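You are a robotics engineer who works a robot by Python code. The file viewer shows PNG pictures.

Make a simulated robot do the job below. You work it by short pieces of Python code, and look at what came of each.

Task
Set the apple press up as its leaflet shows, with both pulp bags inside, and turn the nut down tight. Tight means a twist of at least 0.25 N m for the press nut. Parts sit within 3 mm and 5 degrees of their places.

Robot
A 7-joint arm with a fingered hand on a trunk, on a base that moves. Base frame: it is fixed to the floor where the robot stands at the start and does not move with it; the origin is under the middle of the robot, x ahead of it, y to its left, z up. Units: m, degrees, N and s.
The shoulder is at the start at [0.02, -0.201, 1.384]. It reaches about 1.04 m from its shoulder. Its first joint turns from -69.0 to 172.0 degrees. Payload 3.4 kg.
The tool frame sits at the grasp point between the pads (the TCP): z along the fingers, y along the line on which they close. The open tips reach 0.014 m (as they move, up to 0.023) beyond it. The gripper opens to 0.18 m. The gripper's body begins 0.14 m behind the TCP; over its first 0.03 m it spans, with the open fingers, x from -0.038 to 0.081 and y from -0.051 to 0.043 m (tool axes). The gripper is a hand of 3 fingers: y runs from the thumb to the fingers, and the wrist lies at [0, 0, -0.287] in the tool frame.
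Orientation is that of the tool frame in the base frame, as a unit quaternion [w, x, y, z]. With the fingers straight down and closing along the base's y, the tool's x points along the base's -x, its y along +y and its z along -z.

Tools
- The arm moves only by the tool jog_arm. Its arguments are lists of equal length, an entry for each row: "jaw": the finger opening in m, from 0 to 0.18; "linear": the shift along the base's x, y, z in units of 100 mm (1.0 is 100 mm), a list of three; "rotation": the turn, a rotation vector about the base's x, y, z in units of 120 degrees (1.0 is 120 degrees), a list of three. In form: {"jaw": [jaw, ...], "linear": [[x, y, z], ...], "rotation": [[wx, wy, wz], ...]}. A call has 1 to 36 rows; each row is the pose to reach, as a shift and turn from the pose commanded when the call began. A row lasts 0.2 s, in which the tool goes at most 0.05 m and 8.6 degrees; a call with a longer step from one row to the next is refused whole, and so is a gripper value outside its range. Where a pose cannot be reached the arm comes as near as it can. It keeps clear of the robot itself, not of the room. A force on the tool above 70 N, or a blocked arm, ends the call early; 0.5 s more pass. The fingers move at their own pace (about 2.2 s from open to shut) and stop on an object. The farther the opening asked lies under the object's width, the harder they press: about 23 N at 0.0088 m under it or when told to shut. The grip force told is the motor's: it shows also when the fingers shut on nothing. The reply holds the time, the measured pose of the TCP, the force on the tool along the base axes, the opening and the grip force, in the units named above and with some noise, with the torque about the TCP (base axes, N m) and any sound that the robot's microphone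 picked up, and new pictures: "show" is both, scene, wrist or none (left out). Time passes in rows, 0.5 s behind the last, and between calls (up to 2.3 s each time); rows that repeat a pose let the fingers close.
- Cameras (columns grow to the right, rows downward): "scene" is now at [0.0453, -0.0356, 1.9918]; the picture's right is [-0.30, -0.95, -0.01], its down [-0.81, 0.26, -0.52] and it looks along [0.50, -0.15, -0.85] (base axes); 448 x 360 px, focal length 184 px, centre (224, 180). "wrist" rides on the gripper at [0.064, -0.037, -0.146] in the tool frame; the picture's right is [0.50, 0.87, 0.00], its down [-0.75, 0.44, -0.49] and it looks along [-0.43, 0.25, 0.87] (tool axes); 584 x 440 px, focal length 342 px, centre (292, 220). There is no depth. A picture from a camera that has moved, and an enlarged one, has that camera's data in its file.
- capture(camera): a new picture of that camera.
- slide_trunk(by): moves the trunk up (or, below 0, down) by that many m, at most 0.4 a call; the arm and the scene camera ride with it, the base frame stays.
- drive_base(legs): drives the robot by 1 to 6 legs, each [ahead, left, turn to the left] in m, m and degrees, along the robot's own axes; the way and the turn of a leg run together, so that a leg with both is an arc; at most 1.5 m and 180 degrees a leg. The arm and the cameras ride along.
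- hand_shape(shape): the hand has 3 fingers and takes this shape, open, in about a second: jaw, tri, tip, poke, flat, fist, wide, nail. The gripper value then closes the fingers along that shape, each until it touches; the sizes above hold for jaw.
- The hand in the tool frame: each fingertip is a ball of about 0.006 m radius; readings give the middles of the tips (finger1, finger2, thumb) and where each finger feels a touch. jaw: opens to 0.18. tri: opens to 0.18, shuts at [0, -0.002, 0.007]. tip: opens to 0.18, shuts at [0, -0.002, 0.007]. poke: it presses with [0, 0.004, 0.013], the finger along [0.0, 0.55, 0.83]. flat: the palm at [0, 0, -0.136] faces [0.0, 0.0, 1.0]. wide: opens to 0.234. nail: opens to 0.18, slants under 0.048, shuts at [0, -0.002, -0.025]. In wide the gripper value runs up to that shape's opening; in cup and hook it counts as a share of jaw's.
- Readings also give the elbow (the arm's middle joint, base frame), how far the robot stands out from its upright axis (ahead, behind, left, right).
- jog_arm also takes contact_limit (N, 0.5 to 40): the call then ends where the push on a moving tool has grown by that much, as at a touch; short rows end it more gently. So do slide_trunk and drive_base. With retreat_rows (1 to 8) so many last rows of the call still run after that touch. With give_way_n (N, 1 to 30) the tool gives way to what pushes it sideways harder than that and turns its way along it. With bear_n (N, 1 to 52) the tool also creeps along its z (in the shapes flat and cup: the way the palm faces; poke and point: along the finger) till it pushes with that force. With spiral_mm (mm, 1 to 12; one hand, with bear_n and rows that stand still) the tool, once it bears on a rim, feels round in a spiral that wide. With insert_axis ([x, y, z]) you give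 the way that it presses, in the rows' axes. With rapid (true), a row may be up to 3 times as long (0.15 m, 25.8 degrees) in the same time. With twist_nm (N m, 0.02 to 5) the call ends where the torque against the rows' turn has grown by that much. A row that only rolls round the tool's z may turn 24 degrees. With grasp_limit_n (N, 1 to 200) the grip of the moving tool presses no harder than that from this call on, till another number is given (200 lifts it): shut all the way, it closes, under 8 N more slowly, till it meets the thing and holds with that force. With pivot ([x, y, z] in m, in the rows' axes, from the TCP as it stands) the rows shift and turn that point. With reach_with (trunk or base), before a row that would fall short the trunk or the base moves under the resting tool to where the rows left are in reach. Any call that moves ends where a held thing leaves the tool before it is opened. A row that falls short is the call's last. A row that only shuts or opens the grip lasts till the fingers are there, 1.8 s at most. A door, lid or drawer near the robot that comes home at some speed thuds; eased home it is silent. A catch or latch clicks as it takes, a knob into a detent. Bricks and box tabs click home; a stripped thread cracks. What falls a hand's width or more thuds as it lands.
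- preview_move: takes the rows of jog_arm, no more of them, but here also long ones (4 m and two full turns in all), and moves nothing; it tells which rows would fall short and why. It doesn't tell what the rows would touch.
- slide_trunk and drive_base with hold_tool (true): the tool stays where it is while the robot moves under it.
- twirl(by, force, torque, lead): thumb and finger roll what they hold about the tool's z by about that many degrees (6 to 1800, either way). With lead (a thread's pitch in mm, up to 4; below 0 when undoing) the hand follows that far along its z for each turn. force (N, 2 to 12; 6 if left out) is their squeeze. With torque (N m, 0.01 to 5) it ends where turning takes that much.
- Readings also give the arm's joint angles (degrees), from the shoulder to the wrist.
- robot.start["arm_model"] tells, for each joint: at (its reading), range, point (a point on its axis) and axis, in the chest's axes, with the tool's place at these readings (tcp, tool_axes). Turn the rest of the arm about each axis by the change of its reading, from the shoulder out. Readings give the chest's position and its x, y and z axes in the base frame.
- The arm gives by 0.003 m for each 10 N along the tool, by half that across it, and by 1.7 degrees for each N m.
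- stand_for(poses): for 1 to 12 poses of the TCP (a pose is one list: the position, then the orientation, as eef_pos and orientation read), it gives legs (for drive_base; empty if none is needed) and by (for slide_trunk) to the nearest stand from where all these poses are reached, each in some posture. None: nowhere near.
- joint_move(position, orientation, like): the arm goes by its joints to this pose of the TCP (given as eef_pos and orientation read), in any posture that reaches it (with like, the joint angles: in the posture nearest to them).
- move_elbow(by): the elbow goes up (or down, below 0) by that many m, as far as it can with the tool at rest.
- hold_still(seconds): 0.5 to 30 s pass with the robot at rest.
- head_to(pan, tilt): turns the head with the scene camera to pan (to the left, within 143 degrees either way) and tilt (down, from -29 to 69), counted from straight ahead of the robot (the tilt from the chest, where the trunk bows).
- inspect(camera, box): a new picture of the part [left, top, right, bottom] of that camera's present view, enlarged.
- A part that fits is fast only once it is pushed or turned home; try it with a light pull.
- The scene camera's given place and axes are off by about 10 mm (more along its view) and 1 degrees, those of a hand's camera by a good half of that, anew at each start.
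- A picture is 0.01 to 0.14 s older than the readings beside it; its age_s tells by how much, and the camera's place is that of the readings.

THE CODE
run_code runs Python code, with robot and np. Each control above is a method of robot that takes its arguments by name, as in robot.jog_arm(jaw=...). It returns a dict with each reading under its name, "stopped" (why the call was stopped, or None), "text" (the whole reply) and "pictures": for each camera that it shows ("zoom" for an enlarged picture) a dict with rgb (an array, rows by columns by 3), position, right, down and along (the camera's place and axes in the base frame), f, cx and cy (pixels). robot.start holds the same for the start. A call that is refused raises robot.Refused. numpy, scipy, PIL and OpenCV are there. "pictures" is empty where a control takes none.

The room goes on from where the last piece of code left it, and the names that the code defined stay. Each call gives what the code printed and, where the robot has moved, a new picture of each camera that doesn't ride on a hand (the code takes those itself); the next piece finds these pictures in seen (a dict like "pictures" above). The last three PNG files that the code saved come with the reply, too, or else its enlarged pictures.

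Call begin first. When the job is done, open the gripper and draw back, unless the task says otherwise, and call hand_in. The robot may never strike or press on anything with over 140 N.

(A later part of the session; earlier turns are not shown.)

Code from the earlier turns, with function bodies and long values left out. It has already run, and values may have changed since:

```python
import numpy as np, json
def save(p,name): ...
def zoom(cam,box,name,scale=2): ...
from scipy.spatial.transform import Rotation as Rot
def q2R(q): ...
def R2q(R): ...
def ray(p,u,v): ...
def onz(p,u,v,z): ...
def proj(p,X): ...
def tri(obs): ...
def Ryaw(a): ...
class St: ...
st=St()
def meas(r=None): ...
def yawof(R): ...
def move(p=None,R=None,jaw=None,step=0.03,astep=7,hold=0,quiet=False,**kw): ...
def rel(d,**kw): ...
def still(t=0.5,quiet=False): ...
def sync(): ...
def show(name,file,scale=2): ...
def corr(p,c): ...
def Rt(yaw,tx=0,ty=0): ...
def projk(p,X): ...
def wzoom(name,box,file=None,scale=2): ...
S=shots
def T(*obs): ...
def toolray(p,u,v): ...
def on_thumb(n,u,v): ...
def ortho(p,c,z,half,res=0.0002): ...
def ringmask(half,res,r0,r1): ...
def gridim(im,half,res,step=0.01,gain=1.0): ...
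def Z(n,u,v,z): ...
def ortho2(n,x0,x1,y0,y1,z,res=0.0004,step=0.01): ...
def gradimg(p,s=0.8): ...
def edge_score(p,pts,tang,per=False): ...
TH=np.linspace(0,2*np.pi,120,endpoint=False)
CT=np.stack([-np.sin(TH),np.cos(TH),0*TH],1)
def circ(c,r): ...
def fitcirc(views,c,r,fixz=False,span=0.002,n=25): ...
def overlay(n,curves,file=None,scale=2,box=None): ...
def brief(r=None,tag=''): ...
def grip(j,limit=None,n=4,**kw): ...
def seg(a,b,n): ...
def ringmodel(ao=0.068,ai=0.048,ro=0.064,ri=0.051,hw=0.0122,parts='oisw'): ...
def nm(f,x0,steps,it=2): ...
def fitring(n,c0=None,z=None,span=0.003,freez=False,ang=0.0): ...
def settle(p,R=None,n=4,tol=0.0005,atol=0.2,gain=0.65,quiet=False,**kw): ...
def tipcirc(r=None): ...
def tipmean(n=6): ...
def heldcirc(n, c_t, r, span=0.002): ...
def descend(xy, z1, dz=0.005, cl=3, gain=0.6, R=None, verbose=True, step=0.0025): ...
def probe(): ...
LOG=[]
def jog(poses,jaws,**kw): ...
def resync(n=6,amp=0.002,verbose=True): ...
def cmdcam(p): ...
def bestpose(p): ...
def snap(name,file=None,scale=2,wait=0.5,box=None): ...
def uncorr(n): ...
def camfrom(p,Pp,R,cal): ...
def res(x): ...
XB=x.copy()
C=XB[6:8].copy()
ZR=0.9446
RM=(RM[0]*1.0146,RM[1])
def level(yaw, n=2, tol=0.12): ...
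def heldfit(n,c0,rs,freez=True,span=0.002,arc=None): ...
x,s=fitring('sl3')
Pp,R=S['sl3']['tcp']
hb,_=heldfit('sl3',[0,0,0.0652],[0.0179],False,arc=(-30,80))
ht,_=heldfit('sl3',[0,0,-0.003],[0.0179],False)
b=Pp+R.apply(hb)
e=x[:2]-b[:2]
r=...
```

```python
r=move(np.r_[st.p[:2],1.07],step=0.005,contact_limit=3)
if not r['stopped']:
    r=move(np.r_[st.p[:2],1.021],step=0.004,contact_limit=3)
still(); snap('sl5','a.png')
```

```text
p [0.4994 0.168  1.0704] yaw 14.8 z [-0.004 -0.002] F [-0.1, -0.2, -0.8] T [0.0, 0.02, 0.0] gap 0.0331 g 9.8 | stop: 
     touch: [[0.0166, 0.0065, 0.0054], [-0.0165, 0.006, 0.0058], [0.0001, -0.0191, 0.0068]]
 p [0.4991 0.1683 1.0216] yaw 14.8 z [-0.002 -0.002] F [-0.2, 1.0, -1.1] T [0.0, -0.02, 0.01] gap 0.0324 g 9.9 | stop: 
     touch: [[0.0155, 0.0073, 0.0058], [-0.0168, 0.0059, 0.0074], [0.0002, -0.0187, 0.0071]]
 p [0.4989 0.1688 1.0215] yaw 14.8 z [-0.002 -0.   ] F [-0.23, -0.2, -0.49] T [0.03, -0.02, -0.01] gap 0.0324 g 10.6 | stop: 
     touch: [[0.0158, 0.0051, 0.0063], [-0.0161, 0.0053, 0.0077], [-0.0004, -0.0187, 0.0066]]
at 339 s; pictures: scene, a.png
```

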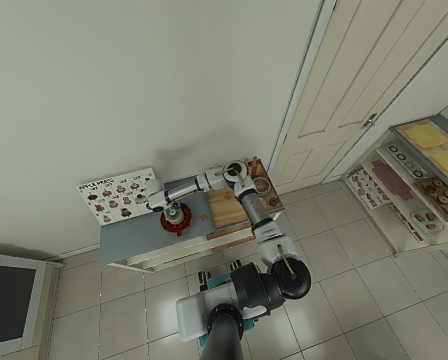

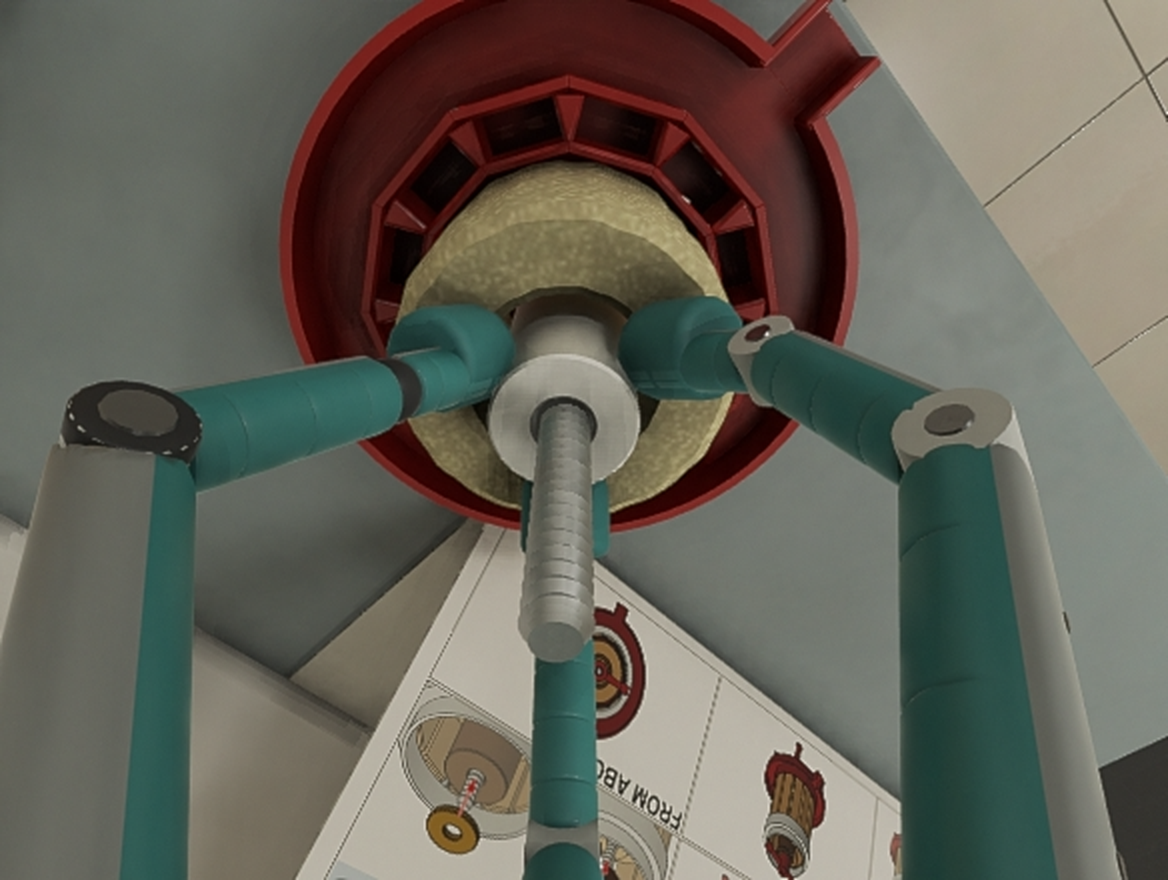

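```python
r=rel([0,0,-0.003],step=0.0015,contact_limit=2)
move(jaw=0.05,hold=2); move(jaw=0.07,quiet=True); rel([0,0,0.09],step=0.015); snap('sl6','a.png'); print(fitring('sl6'))
print(fitcirc(['sl6'],[C[0],C[1],0.993],0.018,True), fitcirc(['sl6'],[C[0],C[1],0.999],0.046,True))
```

```text
p [0.4982 0.1681 1.0186] yaw 14.8 z [-0.002 -0.   ] F [-0.2, 0.2, -0.5] T [0.01, -0.04, 0.04] gap 0.0324 g 10.0 | stop: 
     touch: [[0.0162, 0.0065, 0.0054], [-0.0152, 0.0067, 0.0076], [-0.0006, -0.0192, 0.0059]]
 p [0.4985 0.1673 1.0203] yaw 14.8 z [0. 0.] F [-0.24, -0.37, 1.12] T [0.09, -0.05, 0.01] gap 0.0515 g 0.1 | stop: 
     touch: [-, [-0.0296, 0.0174, 0.0143], -]
 p [0.4983 0.1676 1.1078] yaw 14.8 z [-0.002 -0.   ] F [0.6, 0.2, -0.3] T [0.02, -0.02, 0.01] gap 0.0703 g 0.0 | stop: 
(array([0.4974, 0.1666, 0.0008]), np.float64(3.801730480524404))
[0.4971 0.1666 0.993  0.0175] [0.4965 0.1647 0.999  0.0463]
at 346 s; pictures: scene, a.png
```

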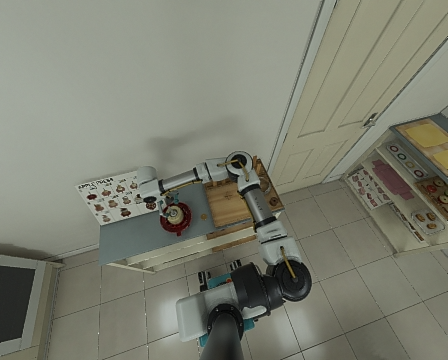

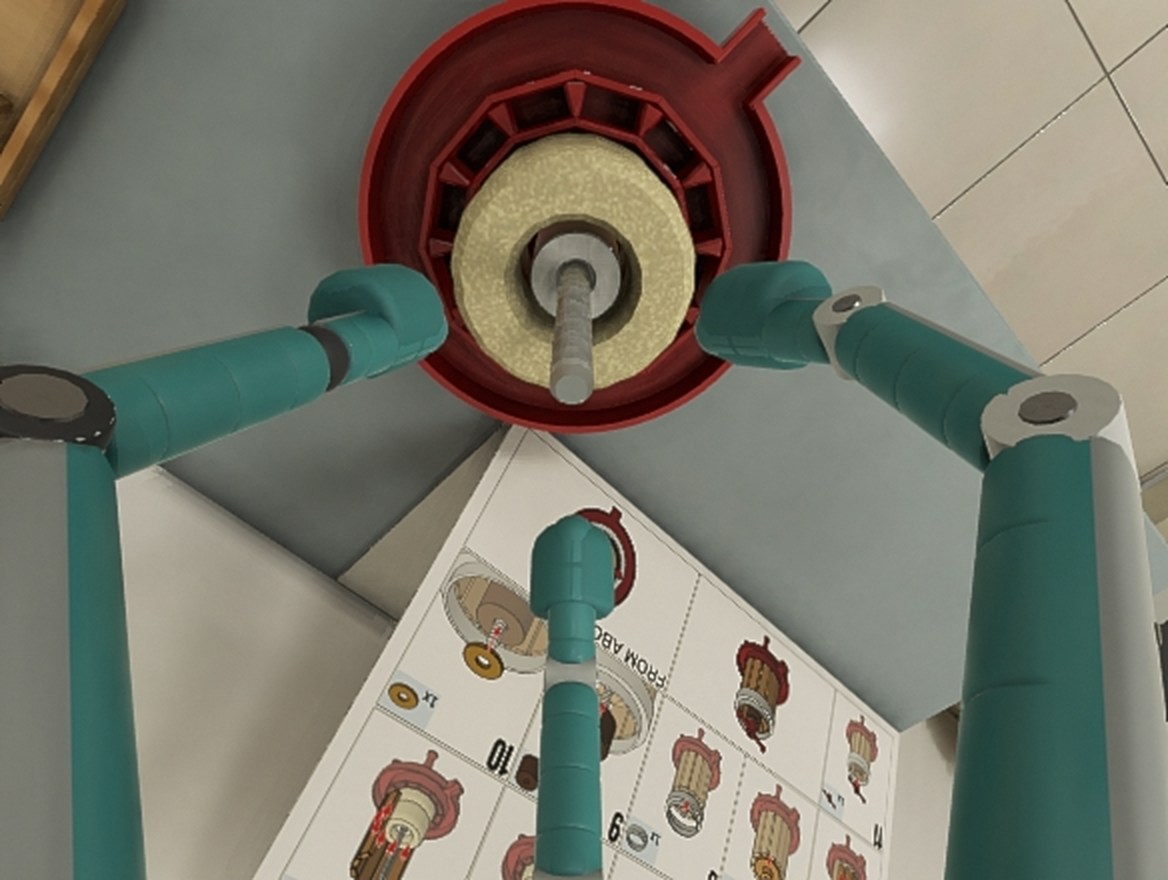

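```python
move([C[0],C[1],1.125],jaw=0.12,quiet=True)
for i,yw in enumerate((15,135,-105)):
    move(R=yw,quiet=True); n='k%d'%i; snap(n,box=[192,30,392,180]); x,s=fitring(n)
    b=fitcirc([n],[C[0],C[1],0.999],0.046,True); sl=fitcirc([n],[C[0],C[1],0.992],0.018,True)
    print(yw,'ring',x,'bag-ring',np.round((b[:2]-x[:2])*1000,1),b[3],'sleeve-ring',np.round((sl[:2]-x[:2])*1000,1),sl[3])
    overlay(n,[circ(b[:3],b[3]),circ(sl[:3],sl[3])],'abc'[i]+'.png')
```

```text
15 ring [ 0.4989  0.1668 -0.0004] bag-ring [-1.1 -1.8] 0.046201460836706995 sleeve-ring [-0.3  0.2] 0.017402289961642135
135 ring [ 0.4991  0.1659 -0.0012] bag-ring [-0.  -1.5] 0.04614996463599684 sleeve-ring [-1.1  0. ] 0.017404642045188295
 p [0.4988 0.166  1.1246] yaw 173.5 z [-0.002  0.008] F [0.0, 0.1, -0.3] T [-0.03, -0.01, 0.04] gap 0.12 g 0.0 | stop: out of reach
     out of reach, approached as far as the arm can: row 7 (row 7: joint 7 at its end (1 is at the shoulder); short by 0.0 m and 8.0 degrees)
-105 ring [0.4987 0.1657 0.0001] bag-ring [ 0.3 -0.8] 0.04618757002190388 sleeve-ring [-1.  -0.1] 0.017373368837248108
at 355 s; pictures: scene, a.png, b.png, c.png
```

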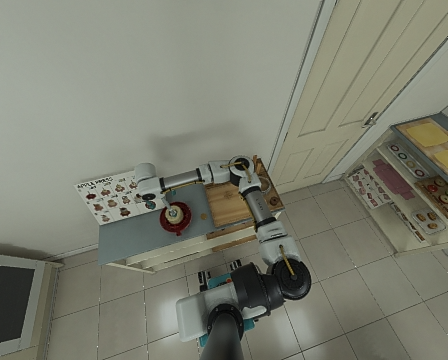

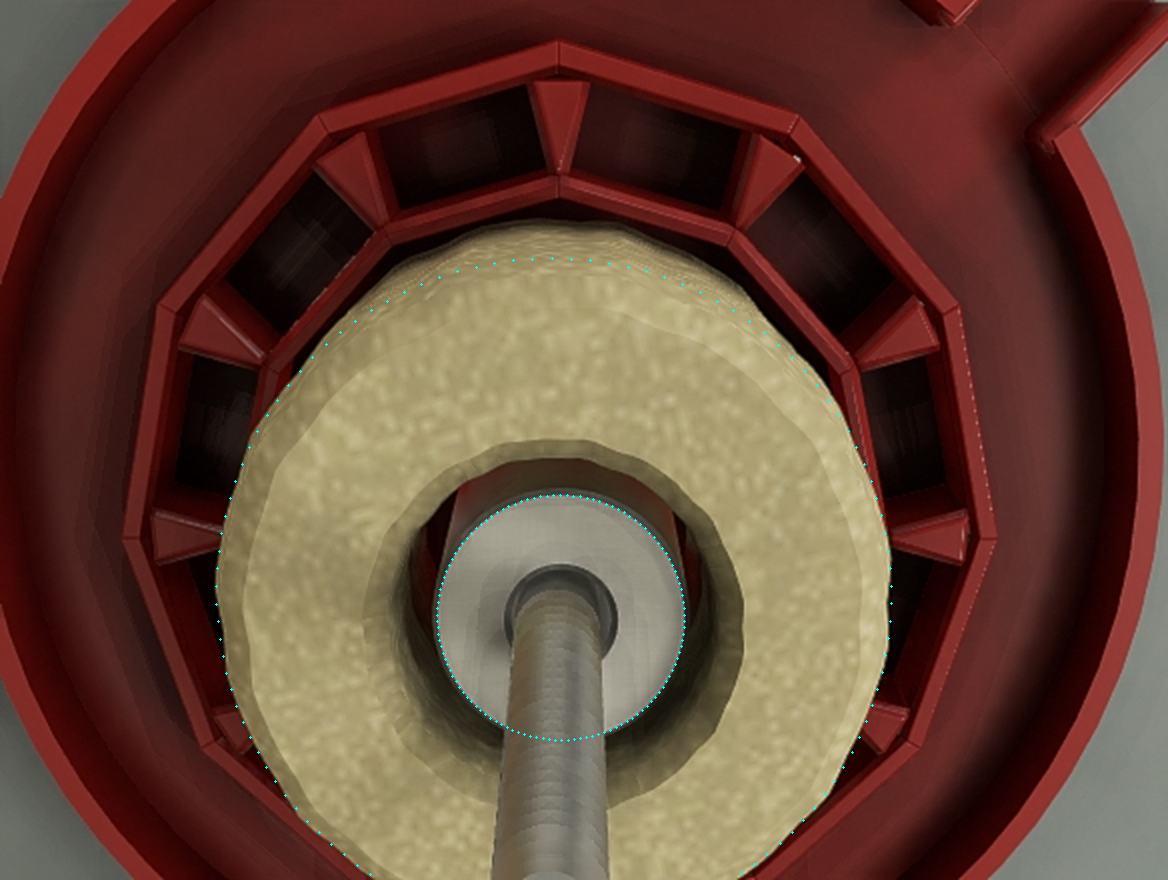

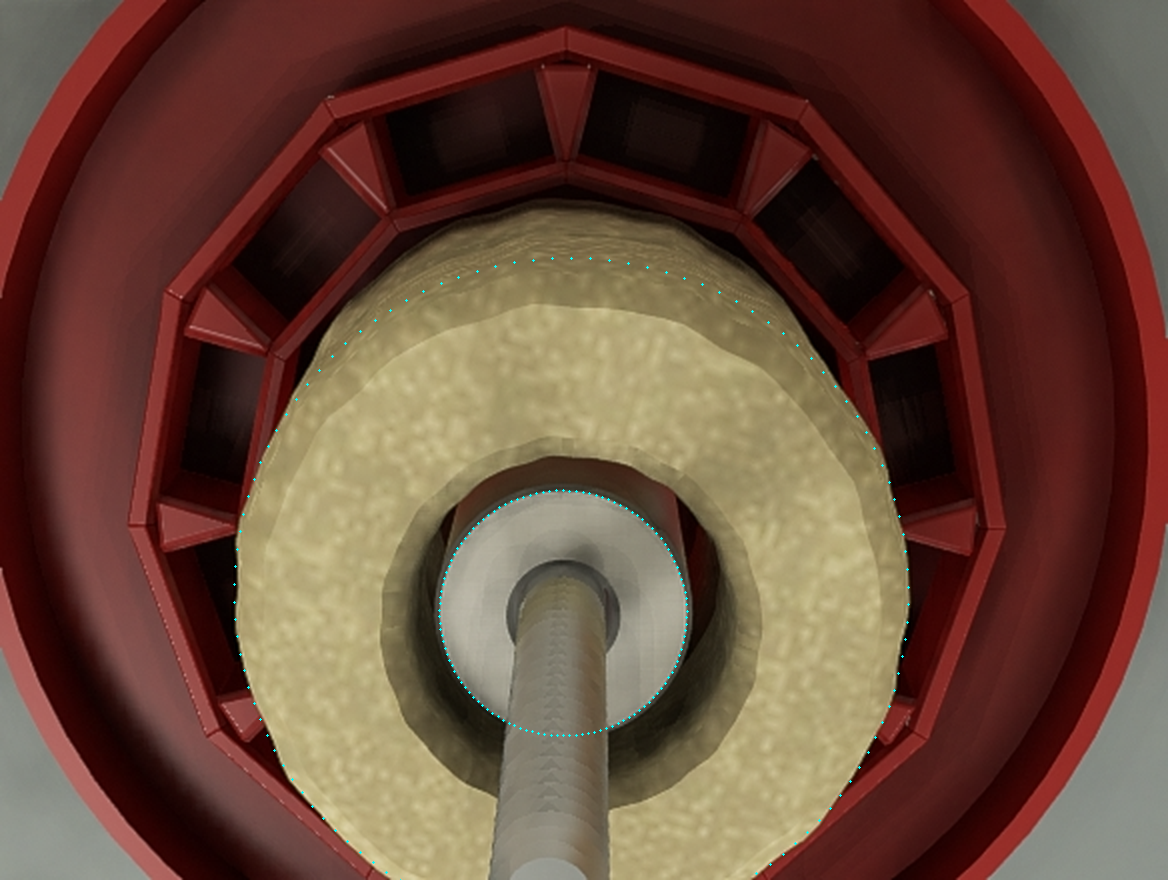

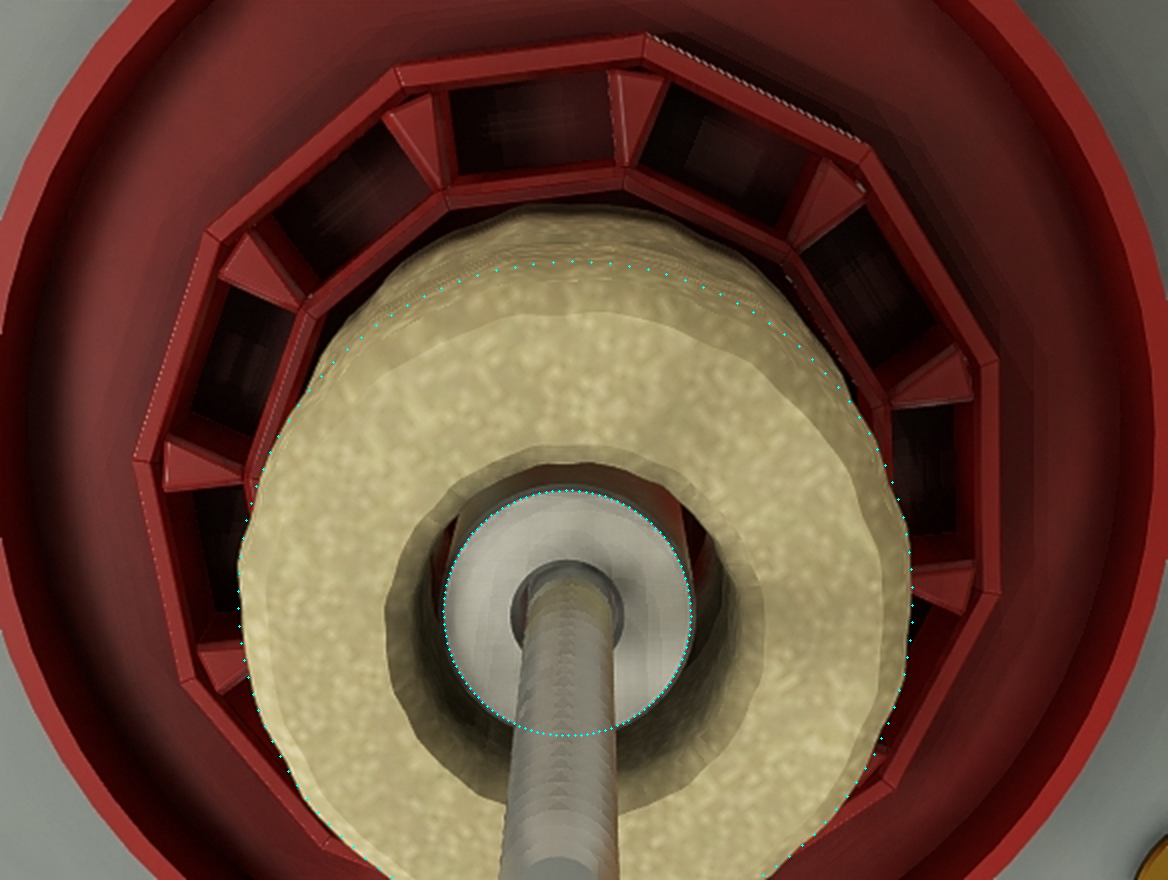

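```python
def goyaw(p,yaw,jaw=None,step=0.03,astep=8,**kw):
    # level move with explicit, unwrapped yaw
    y0=yawof(st.R); y0+=360*round((st.yaw-y0)/360); p0=st.p.copy(); p=p0 if p is None else np.array(p,float)
    n=max(1,int(np.ceil(abs(yaw-y0)/140)))
    for i in range(1,n+1):
        r=move(p0+(p-p0)*i/n,y0+(yaw-y0)*i/n,jaw=jaw,step=step,astep=astep,quiet=True,**kw)
        if r['stopped']: break
    st.yaw=yaw; return r
st.yaw=173.5
goyaw([C[0],C[1],1.14],60); resync()
goyaw([0.6,-0.06,1.14],-90,jaw=0.04); move([0.6685,-0.1225,1.05],quiet=True); level(-90); brief(); print(st.r['joint angles'],st.r['elbow'],st.r['stands out'])
snap('v0','a.png'); snap('v0z','b.png',box=[212,110,372,230])
```

```text
resync mm [-0.21  0.7   0.29] deg [0.17 0.34 0.42] sd [1.08 0.77 0.82] [0.02 0.05 0.03]
 p [ 0.6682 -0.1219  1.0477] yaw -90.1 z [-0.006  0.003] F [0.7, 0.3, 0.4] T [0.01, 0.02, 0.04] gap 0.0397 g 0.1 | stop: 
[80.4, 26.5, -85.2, 80.2, 81.4, -89.2, 53.5] [0.3752, -0.3435, 1.3502] [0.721, 0.256, 0.239, 0.424]
at 372 s; pictures: scene, a.png, b.png
```

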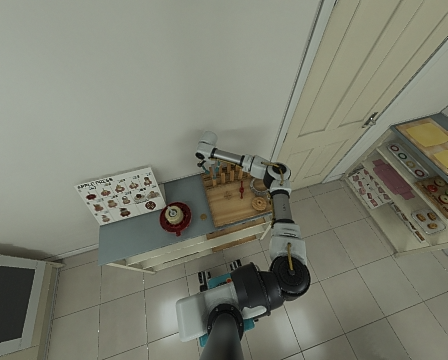

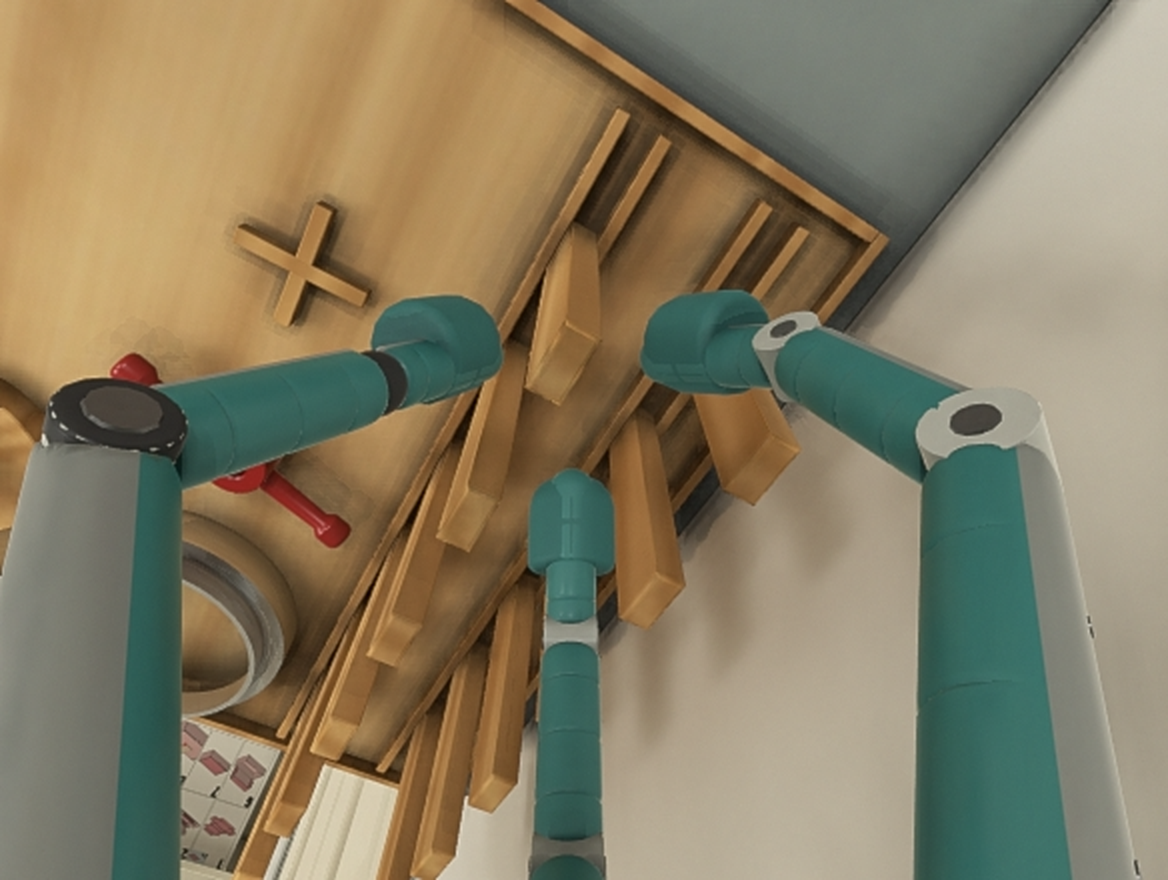

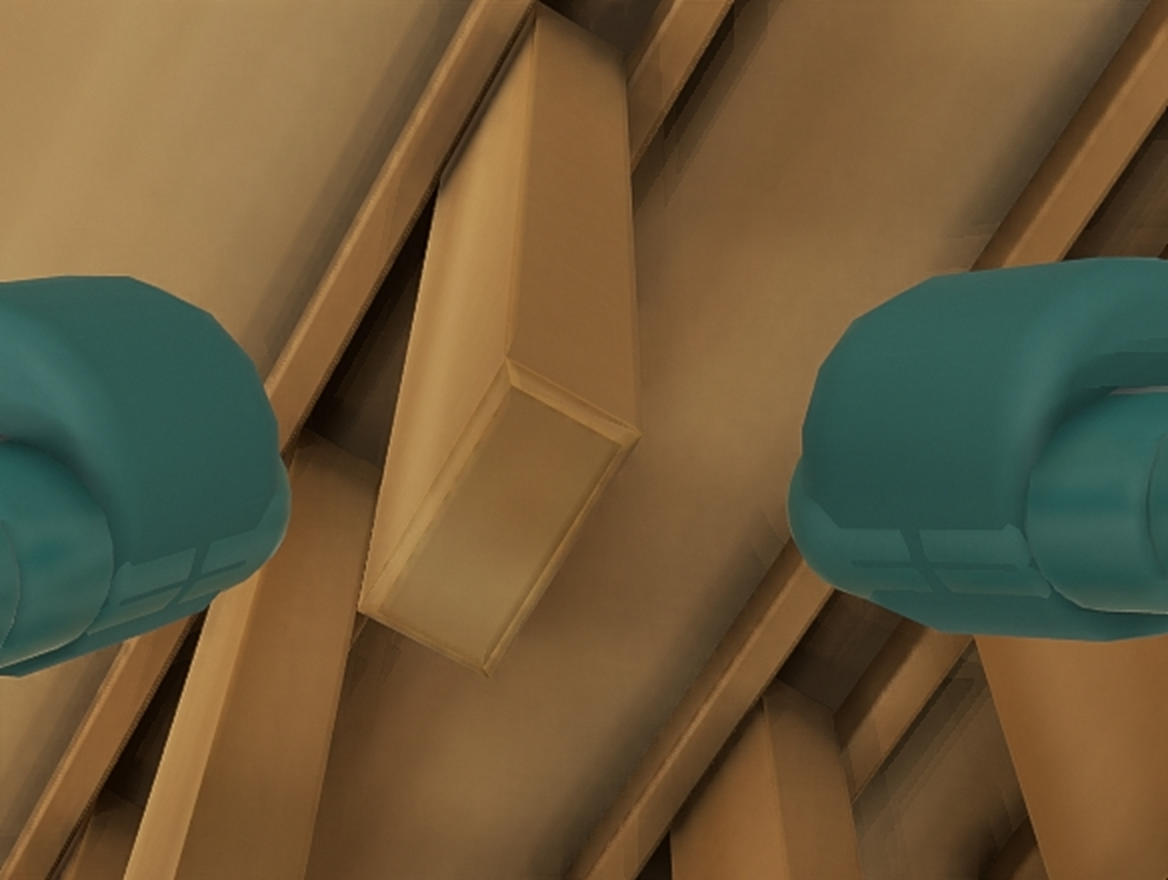

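```python
cs=np.array([Z('v0z',u,v,1.015) for u,v in((508,357),(641,433),(486,678),(358,609))]); print(cs,cs.mean(0),np.linalg.norm(cs-np.roll(cs,1,0),axis=1))
Pp,R=S['v0z']['tcp']; print(Pp,st.p)
for z in (0.885,0.887,0.889): print(Z('v0z',537,8,z),Z('v0z',625,55,z))
```

```text
[[ 0.6589 -0.111   1.015 ]
 [ 0.6707 -0.1112  1.015 ]
 [ 0.6706 -0.1356  1.015 ]
 [ 0.6588 -0.1353  1.015 ]] [ 0.6647 -0.1232  1.015 ] [0.0243 0.0118 0.0244 0.0118]
[ 0.6684 -0.1221  1.0494] [ 0.6685 -0.1225  1.05  ]
[ 0.6595 -0.1127  0.885 ] [ 0.6716 -0.1121  0.885 ]
[ 0.6593 -0.1123  0.887 ] [ 0.6713 -0.1117  0.887 ]
[ 0.6592 -0.1119  0.889 ] [ 0.6711 -0.1114  0.889 ]
at 372 s; pictures: none, as the robot has not moved
```

```python
r=move([0.6683,-0.1234,1.0155],step=0.005,contact_limit=3)
if not r['stopped']:
    grip(0.0,8); still(); snap('v0g','a.png',box=[212,110,372,230])
```

```text
p [ 0.6694 -0.1248  1.0156] yaw -90.0 z [ 0.    -0.006] F [0.2, -0.5, -0.6] T [0.02, 0.0, 0.04] gap 0.0397 g 0.1 | stop: 
 p [ 0.6681 -0.1231  1.0152] yaw -90.0 z [ 0.    -0.006] F [-0.09, -0.08, 0.01] T [0.04, 0.01, 0.01] gap 0.0139 g 8.1 | stop: 
     touch: [[0.0055, 0.0033, 0.0048], [-0.0044, 0.0018, 0.0064], [-0.0004, -0.0098, 0.0078]]
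   tips [[0.0051, 0.0058, 0.0048], [-0.005, 0.0059, 0.0064], [0.0, -0.0145, 0.0075]]
 p [ 0.6681 -0.1232  1.0152] yaw -90.0 z [-0.001 -0.004] F [0.09, 0.15, -0.13] T [-0.02, 0.04, -0.01] gap 0.0149 g 7.8 | stop: 
     touch: [[0.0042, 0.0027, 0.0049], [-0.0037, 0.0028, 0.0044], [-0.0003, -0.0097, 0.0069]]
at 377 s; pictures: scene, a.png
```

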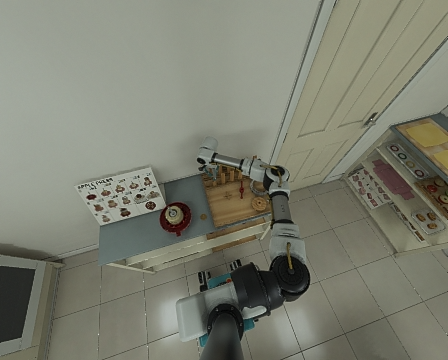

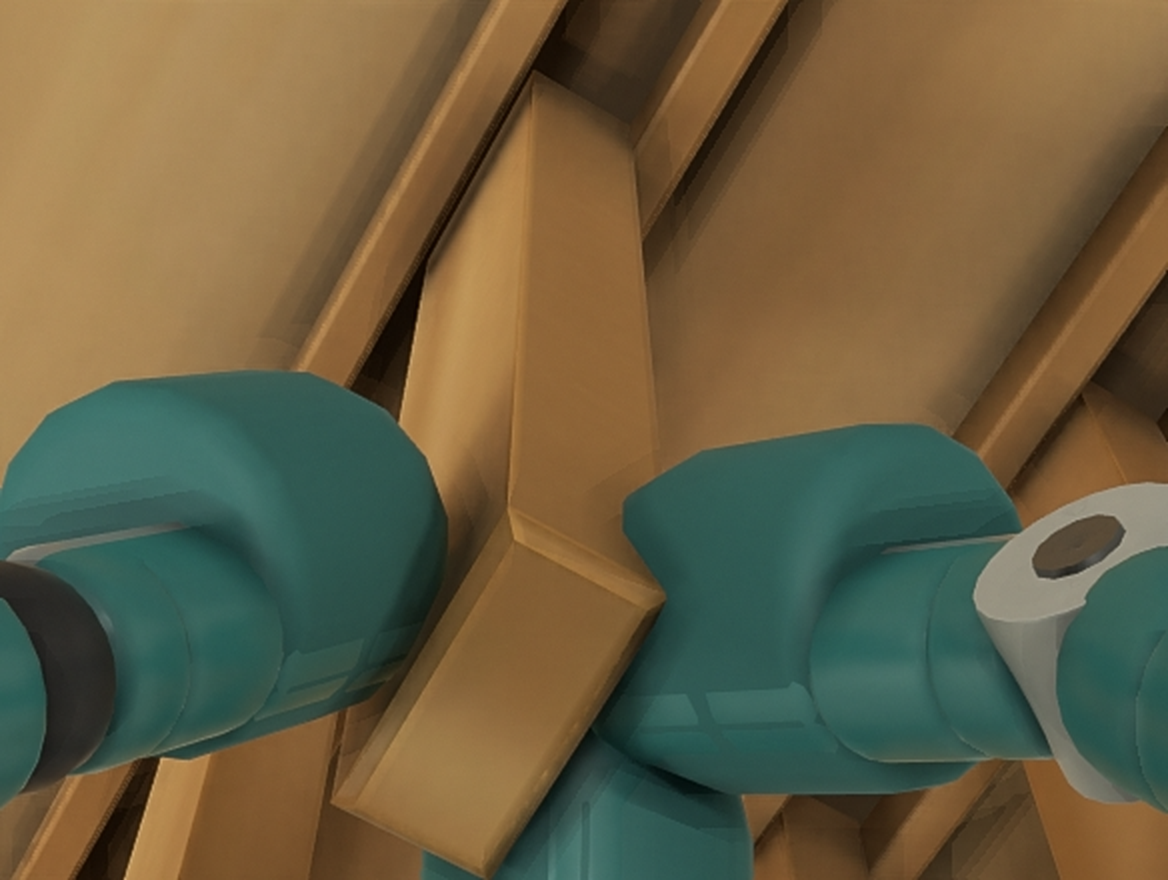

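```python
rel([0,0,0.03],step=0.005); still(1); snap('v0h','a.png',box=[212,110,372,230]); print(st.r['fingertips'])
rel([-0.0,0.05,0.0],step=0.01,quiet=True); rel([-0.03,0.05,0.05],step=0.015);still(1); snap('v0i','b.png',box=[212,110,372,230]); print(st.r['fingertips'])
```

```text
p [ 0.6687 -0.1232  1.0449] yaw -90.0 z [ 0.    -0.006] F [0.0, -0.4, 0.2] T [-0.03, 0.02, -0.01] gap 0.0136 g 7.8 | stop: 
     touch: [[0.0056, 0.0032, 0.0052], [-0.0017, 0.0029, 0.0064], [0.0001, -0.01, 0.0065]]
 p [ 0.669  -0.1229  1.0452] yaw -90.0 z [ 0.    -0.006] F [-0.1, -0.04, -0.19] T [-0.01, 0.03, 0.0] gap 0.0135 g 8.4 | stop: 
     touch: [[0.0052, 0.0031, 0.0053], [-0.0044, 0.0035, 0.0055], [-0.0002, -0.0098, 0.0076]]
[[0.0051, 0.0058, 0.0048], [-0.0043, 0.0063, 0.006], [0.0, -0.0145, 0.0075]]
 p [ 0.6396 -0.0243  1.0934] yaw -90.0 z [ 0.    -0.006] F [-0.1, -0.2, 0.1] T [0.01, -0.02, 0.03] gap 0.0132 g 8.2 | stop: 
     touch: [[0.0049, 0.0024, 0.0049], [-0.0042, 0.0017, 0.0063], [-0.0001, -0.0104, 0.0073]]
 p [ 0.6395 -0.0247  1.0931] yaw -90.0 z [ 0.    -0.006] F [-0.08, -0.03, -0.32] T [-0.01, 0.0, 0.02] gap 0.0143 g 8.4 | stop: 
     touch: [[0.0056, 0.0017, 0.0049], [-0.0039, 0.0018, 0.0061], [0.0003, -0.01, 0.0077]]
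[[0.0051, 0.0058, 0.0048], [-0.005, 0.0061, 0.0048], [0.0, -0.0145, 0.0075]]
at 385 s; pictures: scene, a.png, b.png
```

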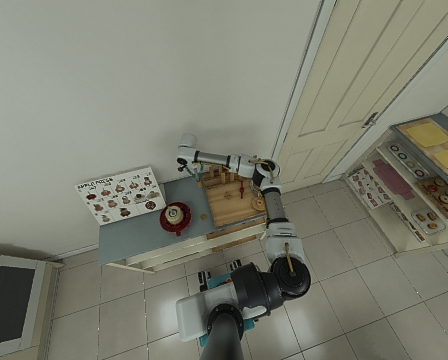

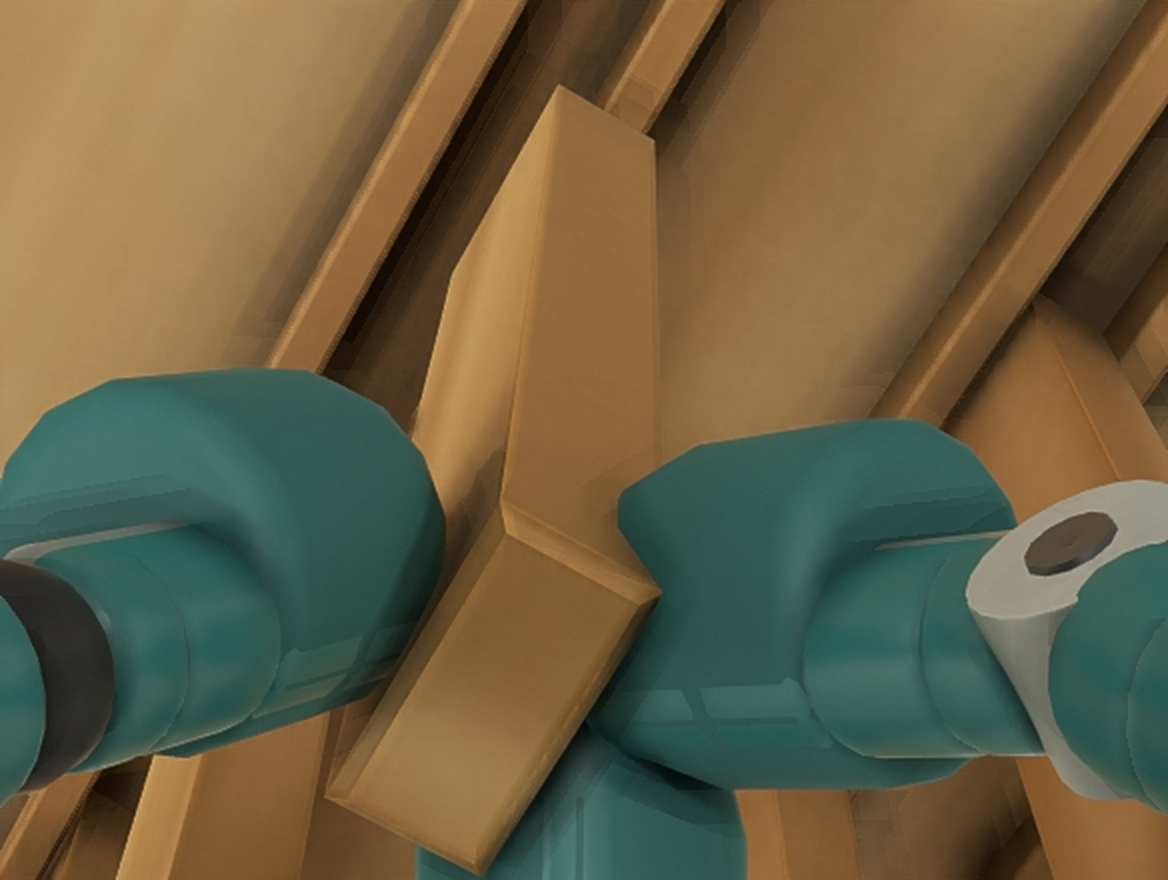

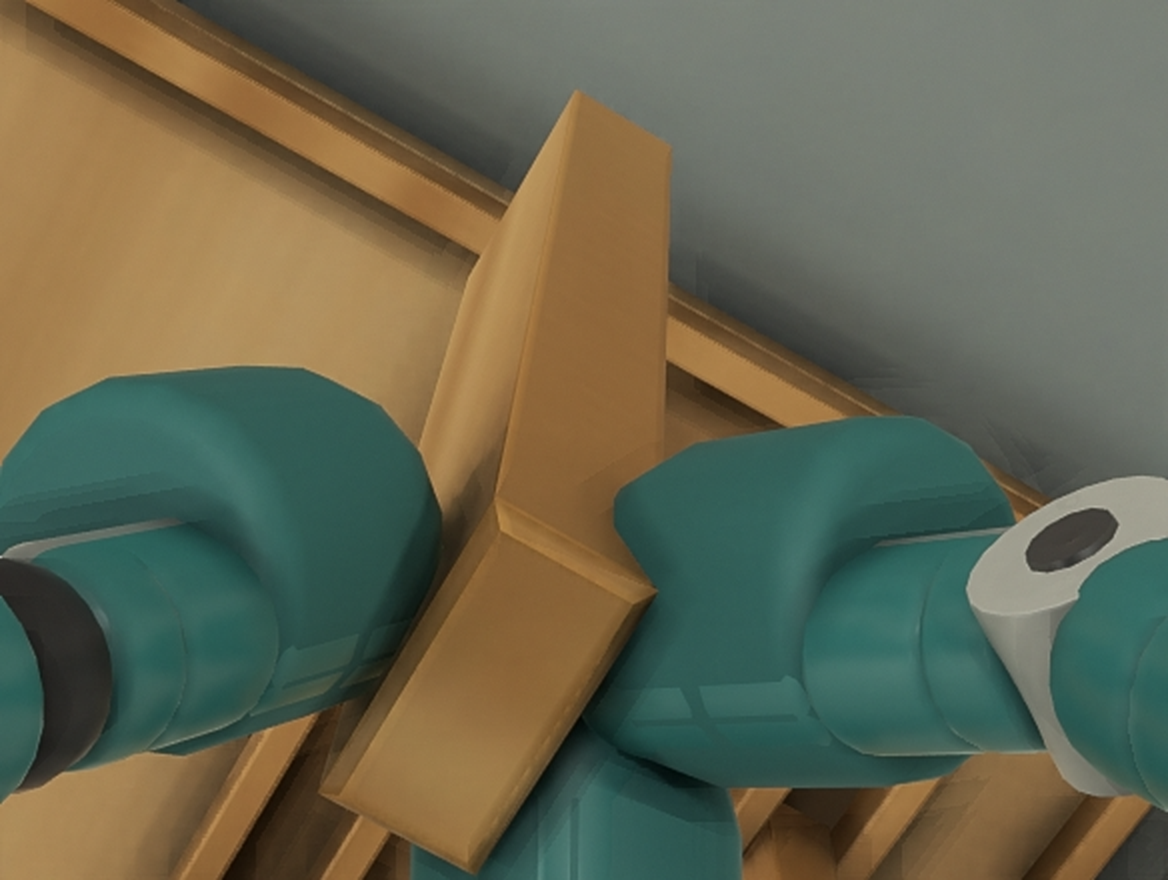

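```python
SA,SB,SL=0.012,0.006,0.125   # half width, half thickness, length between chamfers
def stavemodel(L=None):
    L=L or SL; a,b=SA,SB
    E=[seg([a,-b,0],[a,b,0],12),seg([a,-b,0],[-a,-b,0],16),seg([-a,-b,0],[-a,b,0],10),seg([a,b,0],[-a,b,0],10),
       seg([a,-b,0.005],[a,-b,L],20),seg([a,b,0.04],[a,b,L],24),seg([-a,-b,0.05],[-a,-b,L],24),
       seg([a,-b,L],[a,b,L],16),seg([a,-b,L],[-a,-b,L],24)]
    return np.vstack([e[0] for e in E]),np.vstack([e[1] for e in E])
SM=stavemodel()
def spose(x):
    # x: top x,y,z ; bottom x,y ; twist  (tool frame)
    top=np.array(x[:3]); d=np.array([x[3]-x[0],x[4]-x[1],0.]); d[2]=np.sqrt(max(SL**2-d@d,1e-6)); d/=SL
    ax=np.cross([0,0,1],d); s=np.linalg.norm(ax); Rq=Rot.from_rotvec(ax/s*np.arcsin(s)) if s>1e-9 else Rot.identity()
    return top,Rq*Rot.from_euler('z',x[5])
def blurcopy(p,s):
    k='b%g'%s
    if k not in p:
        q={a:p[a] for a in('rgb','position','right','down','along','f','cx','cy')}; gradimg(q,s); p[k]=q
    return p[k]
def fitstave(n,x0=None,wide=True,file=None):
    p=S[n]; Pp,R=p['tcp']; x=np.array([0,-0.0042,0.0,0,-0.002,0.] if x0 is None else x0,float)
    def sc(x,q,sl=slice(None)):
        t,Rs=spose(x); return edge_score(q,Pp+R.apply(t+Rs.apply(SM[0][sl])),(R*Rs).apply(SM[1][sl]))
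    if wide:
        q=blurcopy(p,2.0)
        g=np.arange(-0.003,0.0031,0.0004); c=[x+[a,b,0,0,0,0] for a in g for b in g]; x=max(c,key=lambda y:sc(y,q,slice(0,48)))
        c=[x+[0,0,0,a,b,0] for a in np.arange(-0.008,0.0081,0.0006) for b in np.arange(-0.01,0.0161,0.0006)]; x=max(c,key=lambda y:sc(y,q,slice(48,None)))
        x,s=nm(lambda y:-sc(y,q),x,[.0003,.0003,.001,.0004,.0004,.02],1)
    q=blurcopy(p,1.0); x,s=nm(lambda y:-sc(y,q),x,[.0002,.0002,.0005,.0002,.0002,.01],2)
    t,Rs=spose(x)
    if file: overlay(n,[Pp+R.apply(t+Rs.apply(SM[0]))],file)
    return x,s
def sdesc(x): return 'top %s bot %s tilt(x,y) %s twist %.1f'%(np.round(x[:3]*1000,1),np.round(x[3:5]*1000,1),np.round(np.degrees((x[3:5]-x[:2])/SL),1),np.degrees(x[5]))
for n in('v0g','v0h','v0i'):
    x,s=fitstave(n); print(n,sdesc(x),s)
for i in range(4):
    still(3,True); snap('v0j',box=[212,110,372,230]); x,s=fitstave('v0j',x,file='a.png'); print(st.r['clock'],sdesc(x),s,st.r['fingertips'])
```

```text
v0g top [ 1.9 -3.9 -0.9] bot [-2.4 -1.7] tilt(x,y) [-2.  1.] twist 1.5 3.5647053013680625
v0h top [ 1.8 -4.3 -0. ] bot [-0.3  0.2] tilt(x,y) [-1.   2.1] twist -0.3 4.059763069066991
v0i top [ 1.1 -4.6  0.5] bot [0.1 2.2] tilt(x,y) [-0.5  3.1] twist 0.3 3.4828118799437684
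388.4 top [ 1.3 -4.5 -0. ] bot [-2.3  0.5] tilt(x,y) [-1.7  2.3] twist 0.3 3.4163634671671352 [[0.0051, 0.0058, 0.0048], [-0.005, 0.0061, 0.0048], [0.0, -0.0145, 0.0075]]
391.9 top [ 1.9 -4.4 -0.3] bot [ 0.  -0.9] tilt(x,y) [-0.9  1.6] twist -0.3 3.4137491094312726 [[0.0051, 0.0058, 0.0048], [-0.0053, 0.0058, 0.0059], [0.0, -0.0145, 0.0075]]
395.4 top [ 1.8 -4.4 -0.1] bot [-0.2 -0.7] tilt(x,y) [-0.9  1.7] twist 0.1 3.3822413695043596 [[0.0051, 0.0058, 0.0048], [-0.0053, 0.0058, 0.0059], [0.0, -0.0145, 0.0075]]
399.0 top [ 1.3 -4.5 -0.3] bot [-0.1 -0.6] tilt(x,y) [-0.6  1.8] twist 0.1 3.6261582238415473 [[0.0051, 0.0058, 0.0048], [-0.0053, 0.0058, 0.0059], [0.0, -0.0145, 0.0075]]
at 399 s; pictures: scene, a.png
```

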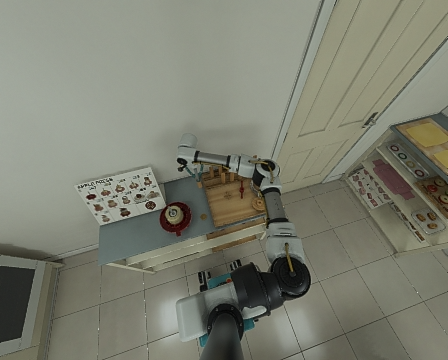

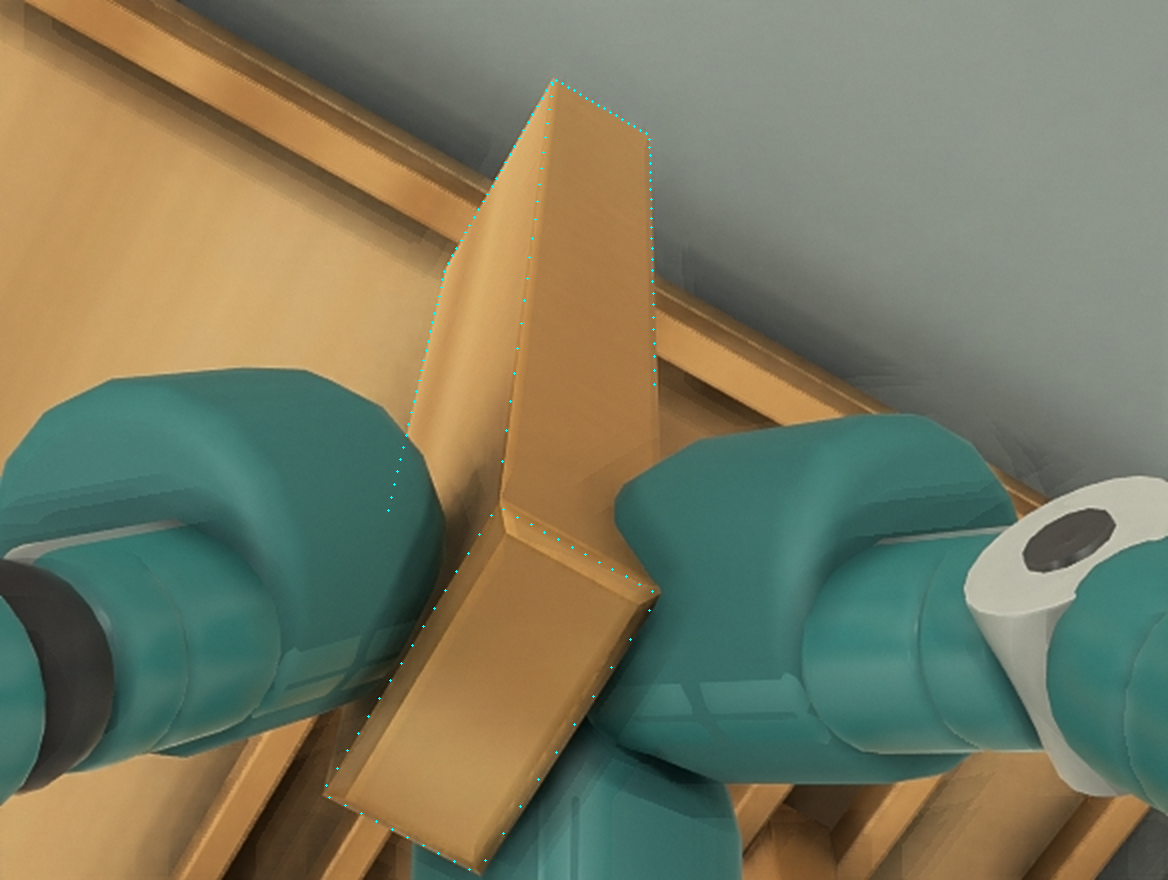

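```python
RS=0.0582; BOX=[182,72,402,238]
def slotpos(phi,c=None,ang=0,r=None):
    c=C if c is None else c; a=np.radians(phi)+ang; return np.array(c[:2])+(r or RS)*np.array([np.cos(a),np.sin(a)])
def look_stave(phi,xs,file=None,wide=True):
    snap('v',box=BOX); xs,ss=fitstave('v',xs,wide=wide); xr,sr=fitring('v',span=0.0025)
    Pp,R=S['v']['tcp']; t,Rs=spose(xs); bot=Pp+R.apply(t+Rs.apply([0,0,SL+0.001])); tgt=slotpos(phi,xr,xr[2])
    e=tgt-bot[:2]; a=np.radians(phi); er=np.array([e@[np.cos(a),np.sin(a)],e@[-np.sin(a),np.cos(a)]])
    Rerr=Ryaw(phi+90)*(R*Rs).inv()
    print('  ',sdesc(xs),'s%.1f'%ss,'| ring',np.round(xr,4),'s%.1f'%sr,'| botz %.4f'%bot[2],'err rad,tan',np.round(er*1000,1),'ang',np.round(np.degrees(Rerr.as_rotvec()),1))
    if file: overlay('v',[Pp+R.apply(t+Rs.apply(SM[0])),Rot.from_euler('z',xr[2]).apply(RM[0])+[xr[0],xr[1],ZR]],file)
    return dict(xs=xs,bot=bot,tgt=tgt,e=e,Rerr=Rerr,Pp=Pp,R=R,ss=ss,sr=sr,xr=xr)
def put_bottom(L,newbot,rot=True,**kw):
    # move so that the stave's foot goes to newbot, turning about the foot to stand it upright
    dR=L['Rerr'] if rot else Rot.identity()
    newP=np.array(newbot)+dR.apply(L['Pp']-L['bot'])
    return move(st.p+(newP-L['Pp']),dR*st.R,quiet=True,**kw)
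def carry(phi):
    move(np.r_[st.p[:2]-[0.02*(st.p[0]>0.7),0],1.2],step=0.02,quiet=True)
    xy=slotpos(phi,r=0.065); goyaw(np.r_[xy,1.235],phi+90,step=0.025,astep=7)
    r=move(np.r_[xy,1.085],step=0.005,contact_limit=2.5,quiet=True); return r
phi=-90; xs=x
r=carry(phi); L=look_stave(phi,xs,'a.png')
put_bottom(L,np.r_[L['tgt'],ZR+0.004],step=0.003,contact_limit=2.5); L=look_stave(phi,L['xs'],'b.png')
```

```text
top [ 1.7 -4.5  0.3] bot [-0.4 -0.9] tilt(x,y) [-1.   1.6] twist -0.2 s5.2 | ring [ 0.4995  0.1662 -0.0029] s1.7 | botz 0.9586 err rad,tan [-7.3  0.8] ang [-1.8  0.8  0.1]
   top [ 2.  -4.5 -0. ] bot [-0.5 -0.9] tilt(x,y) [-1.1  1.7] twist -0.0 s5.3 | ring [ 0.4993  0.166  -0.0058] s1.7 | botz 0.9490 err rad,tan [-0.2 -0.4] ang [0.2 0.1 0.3]
at 413 s; pictures: scene, a.png, b.png
```

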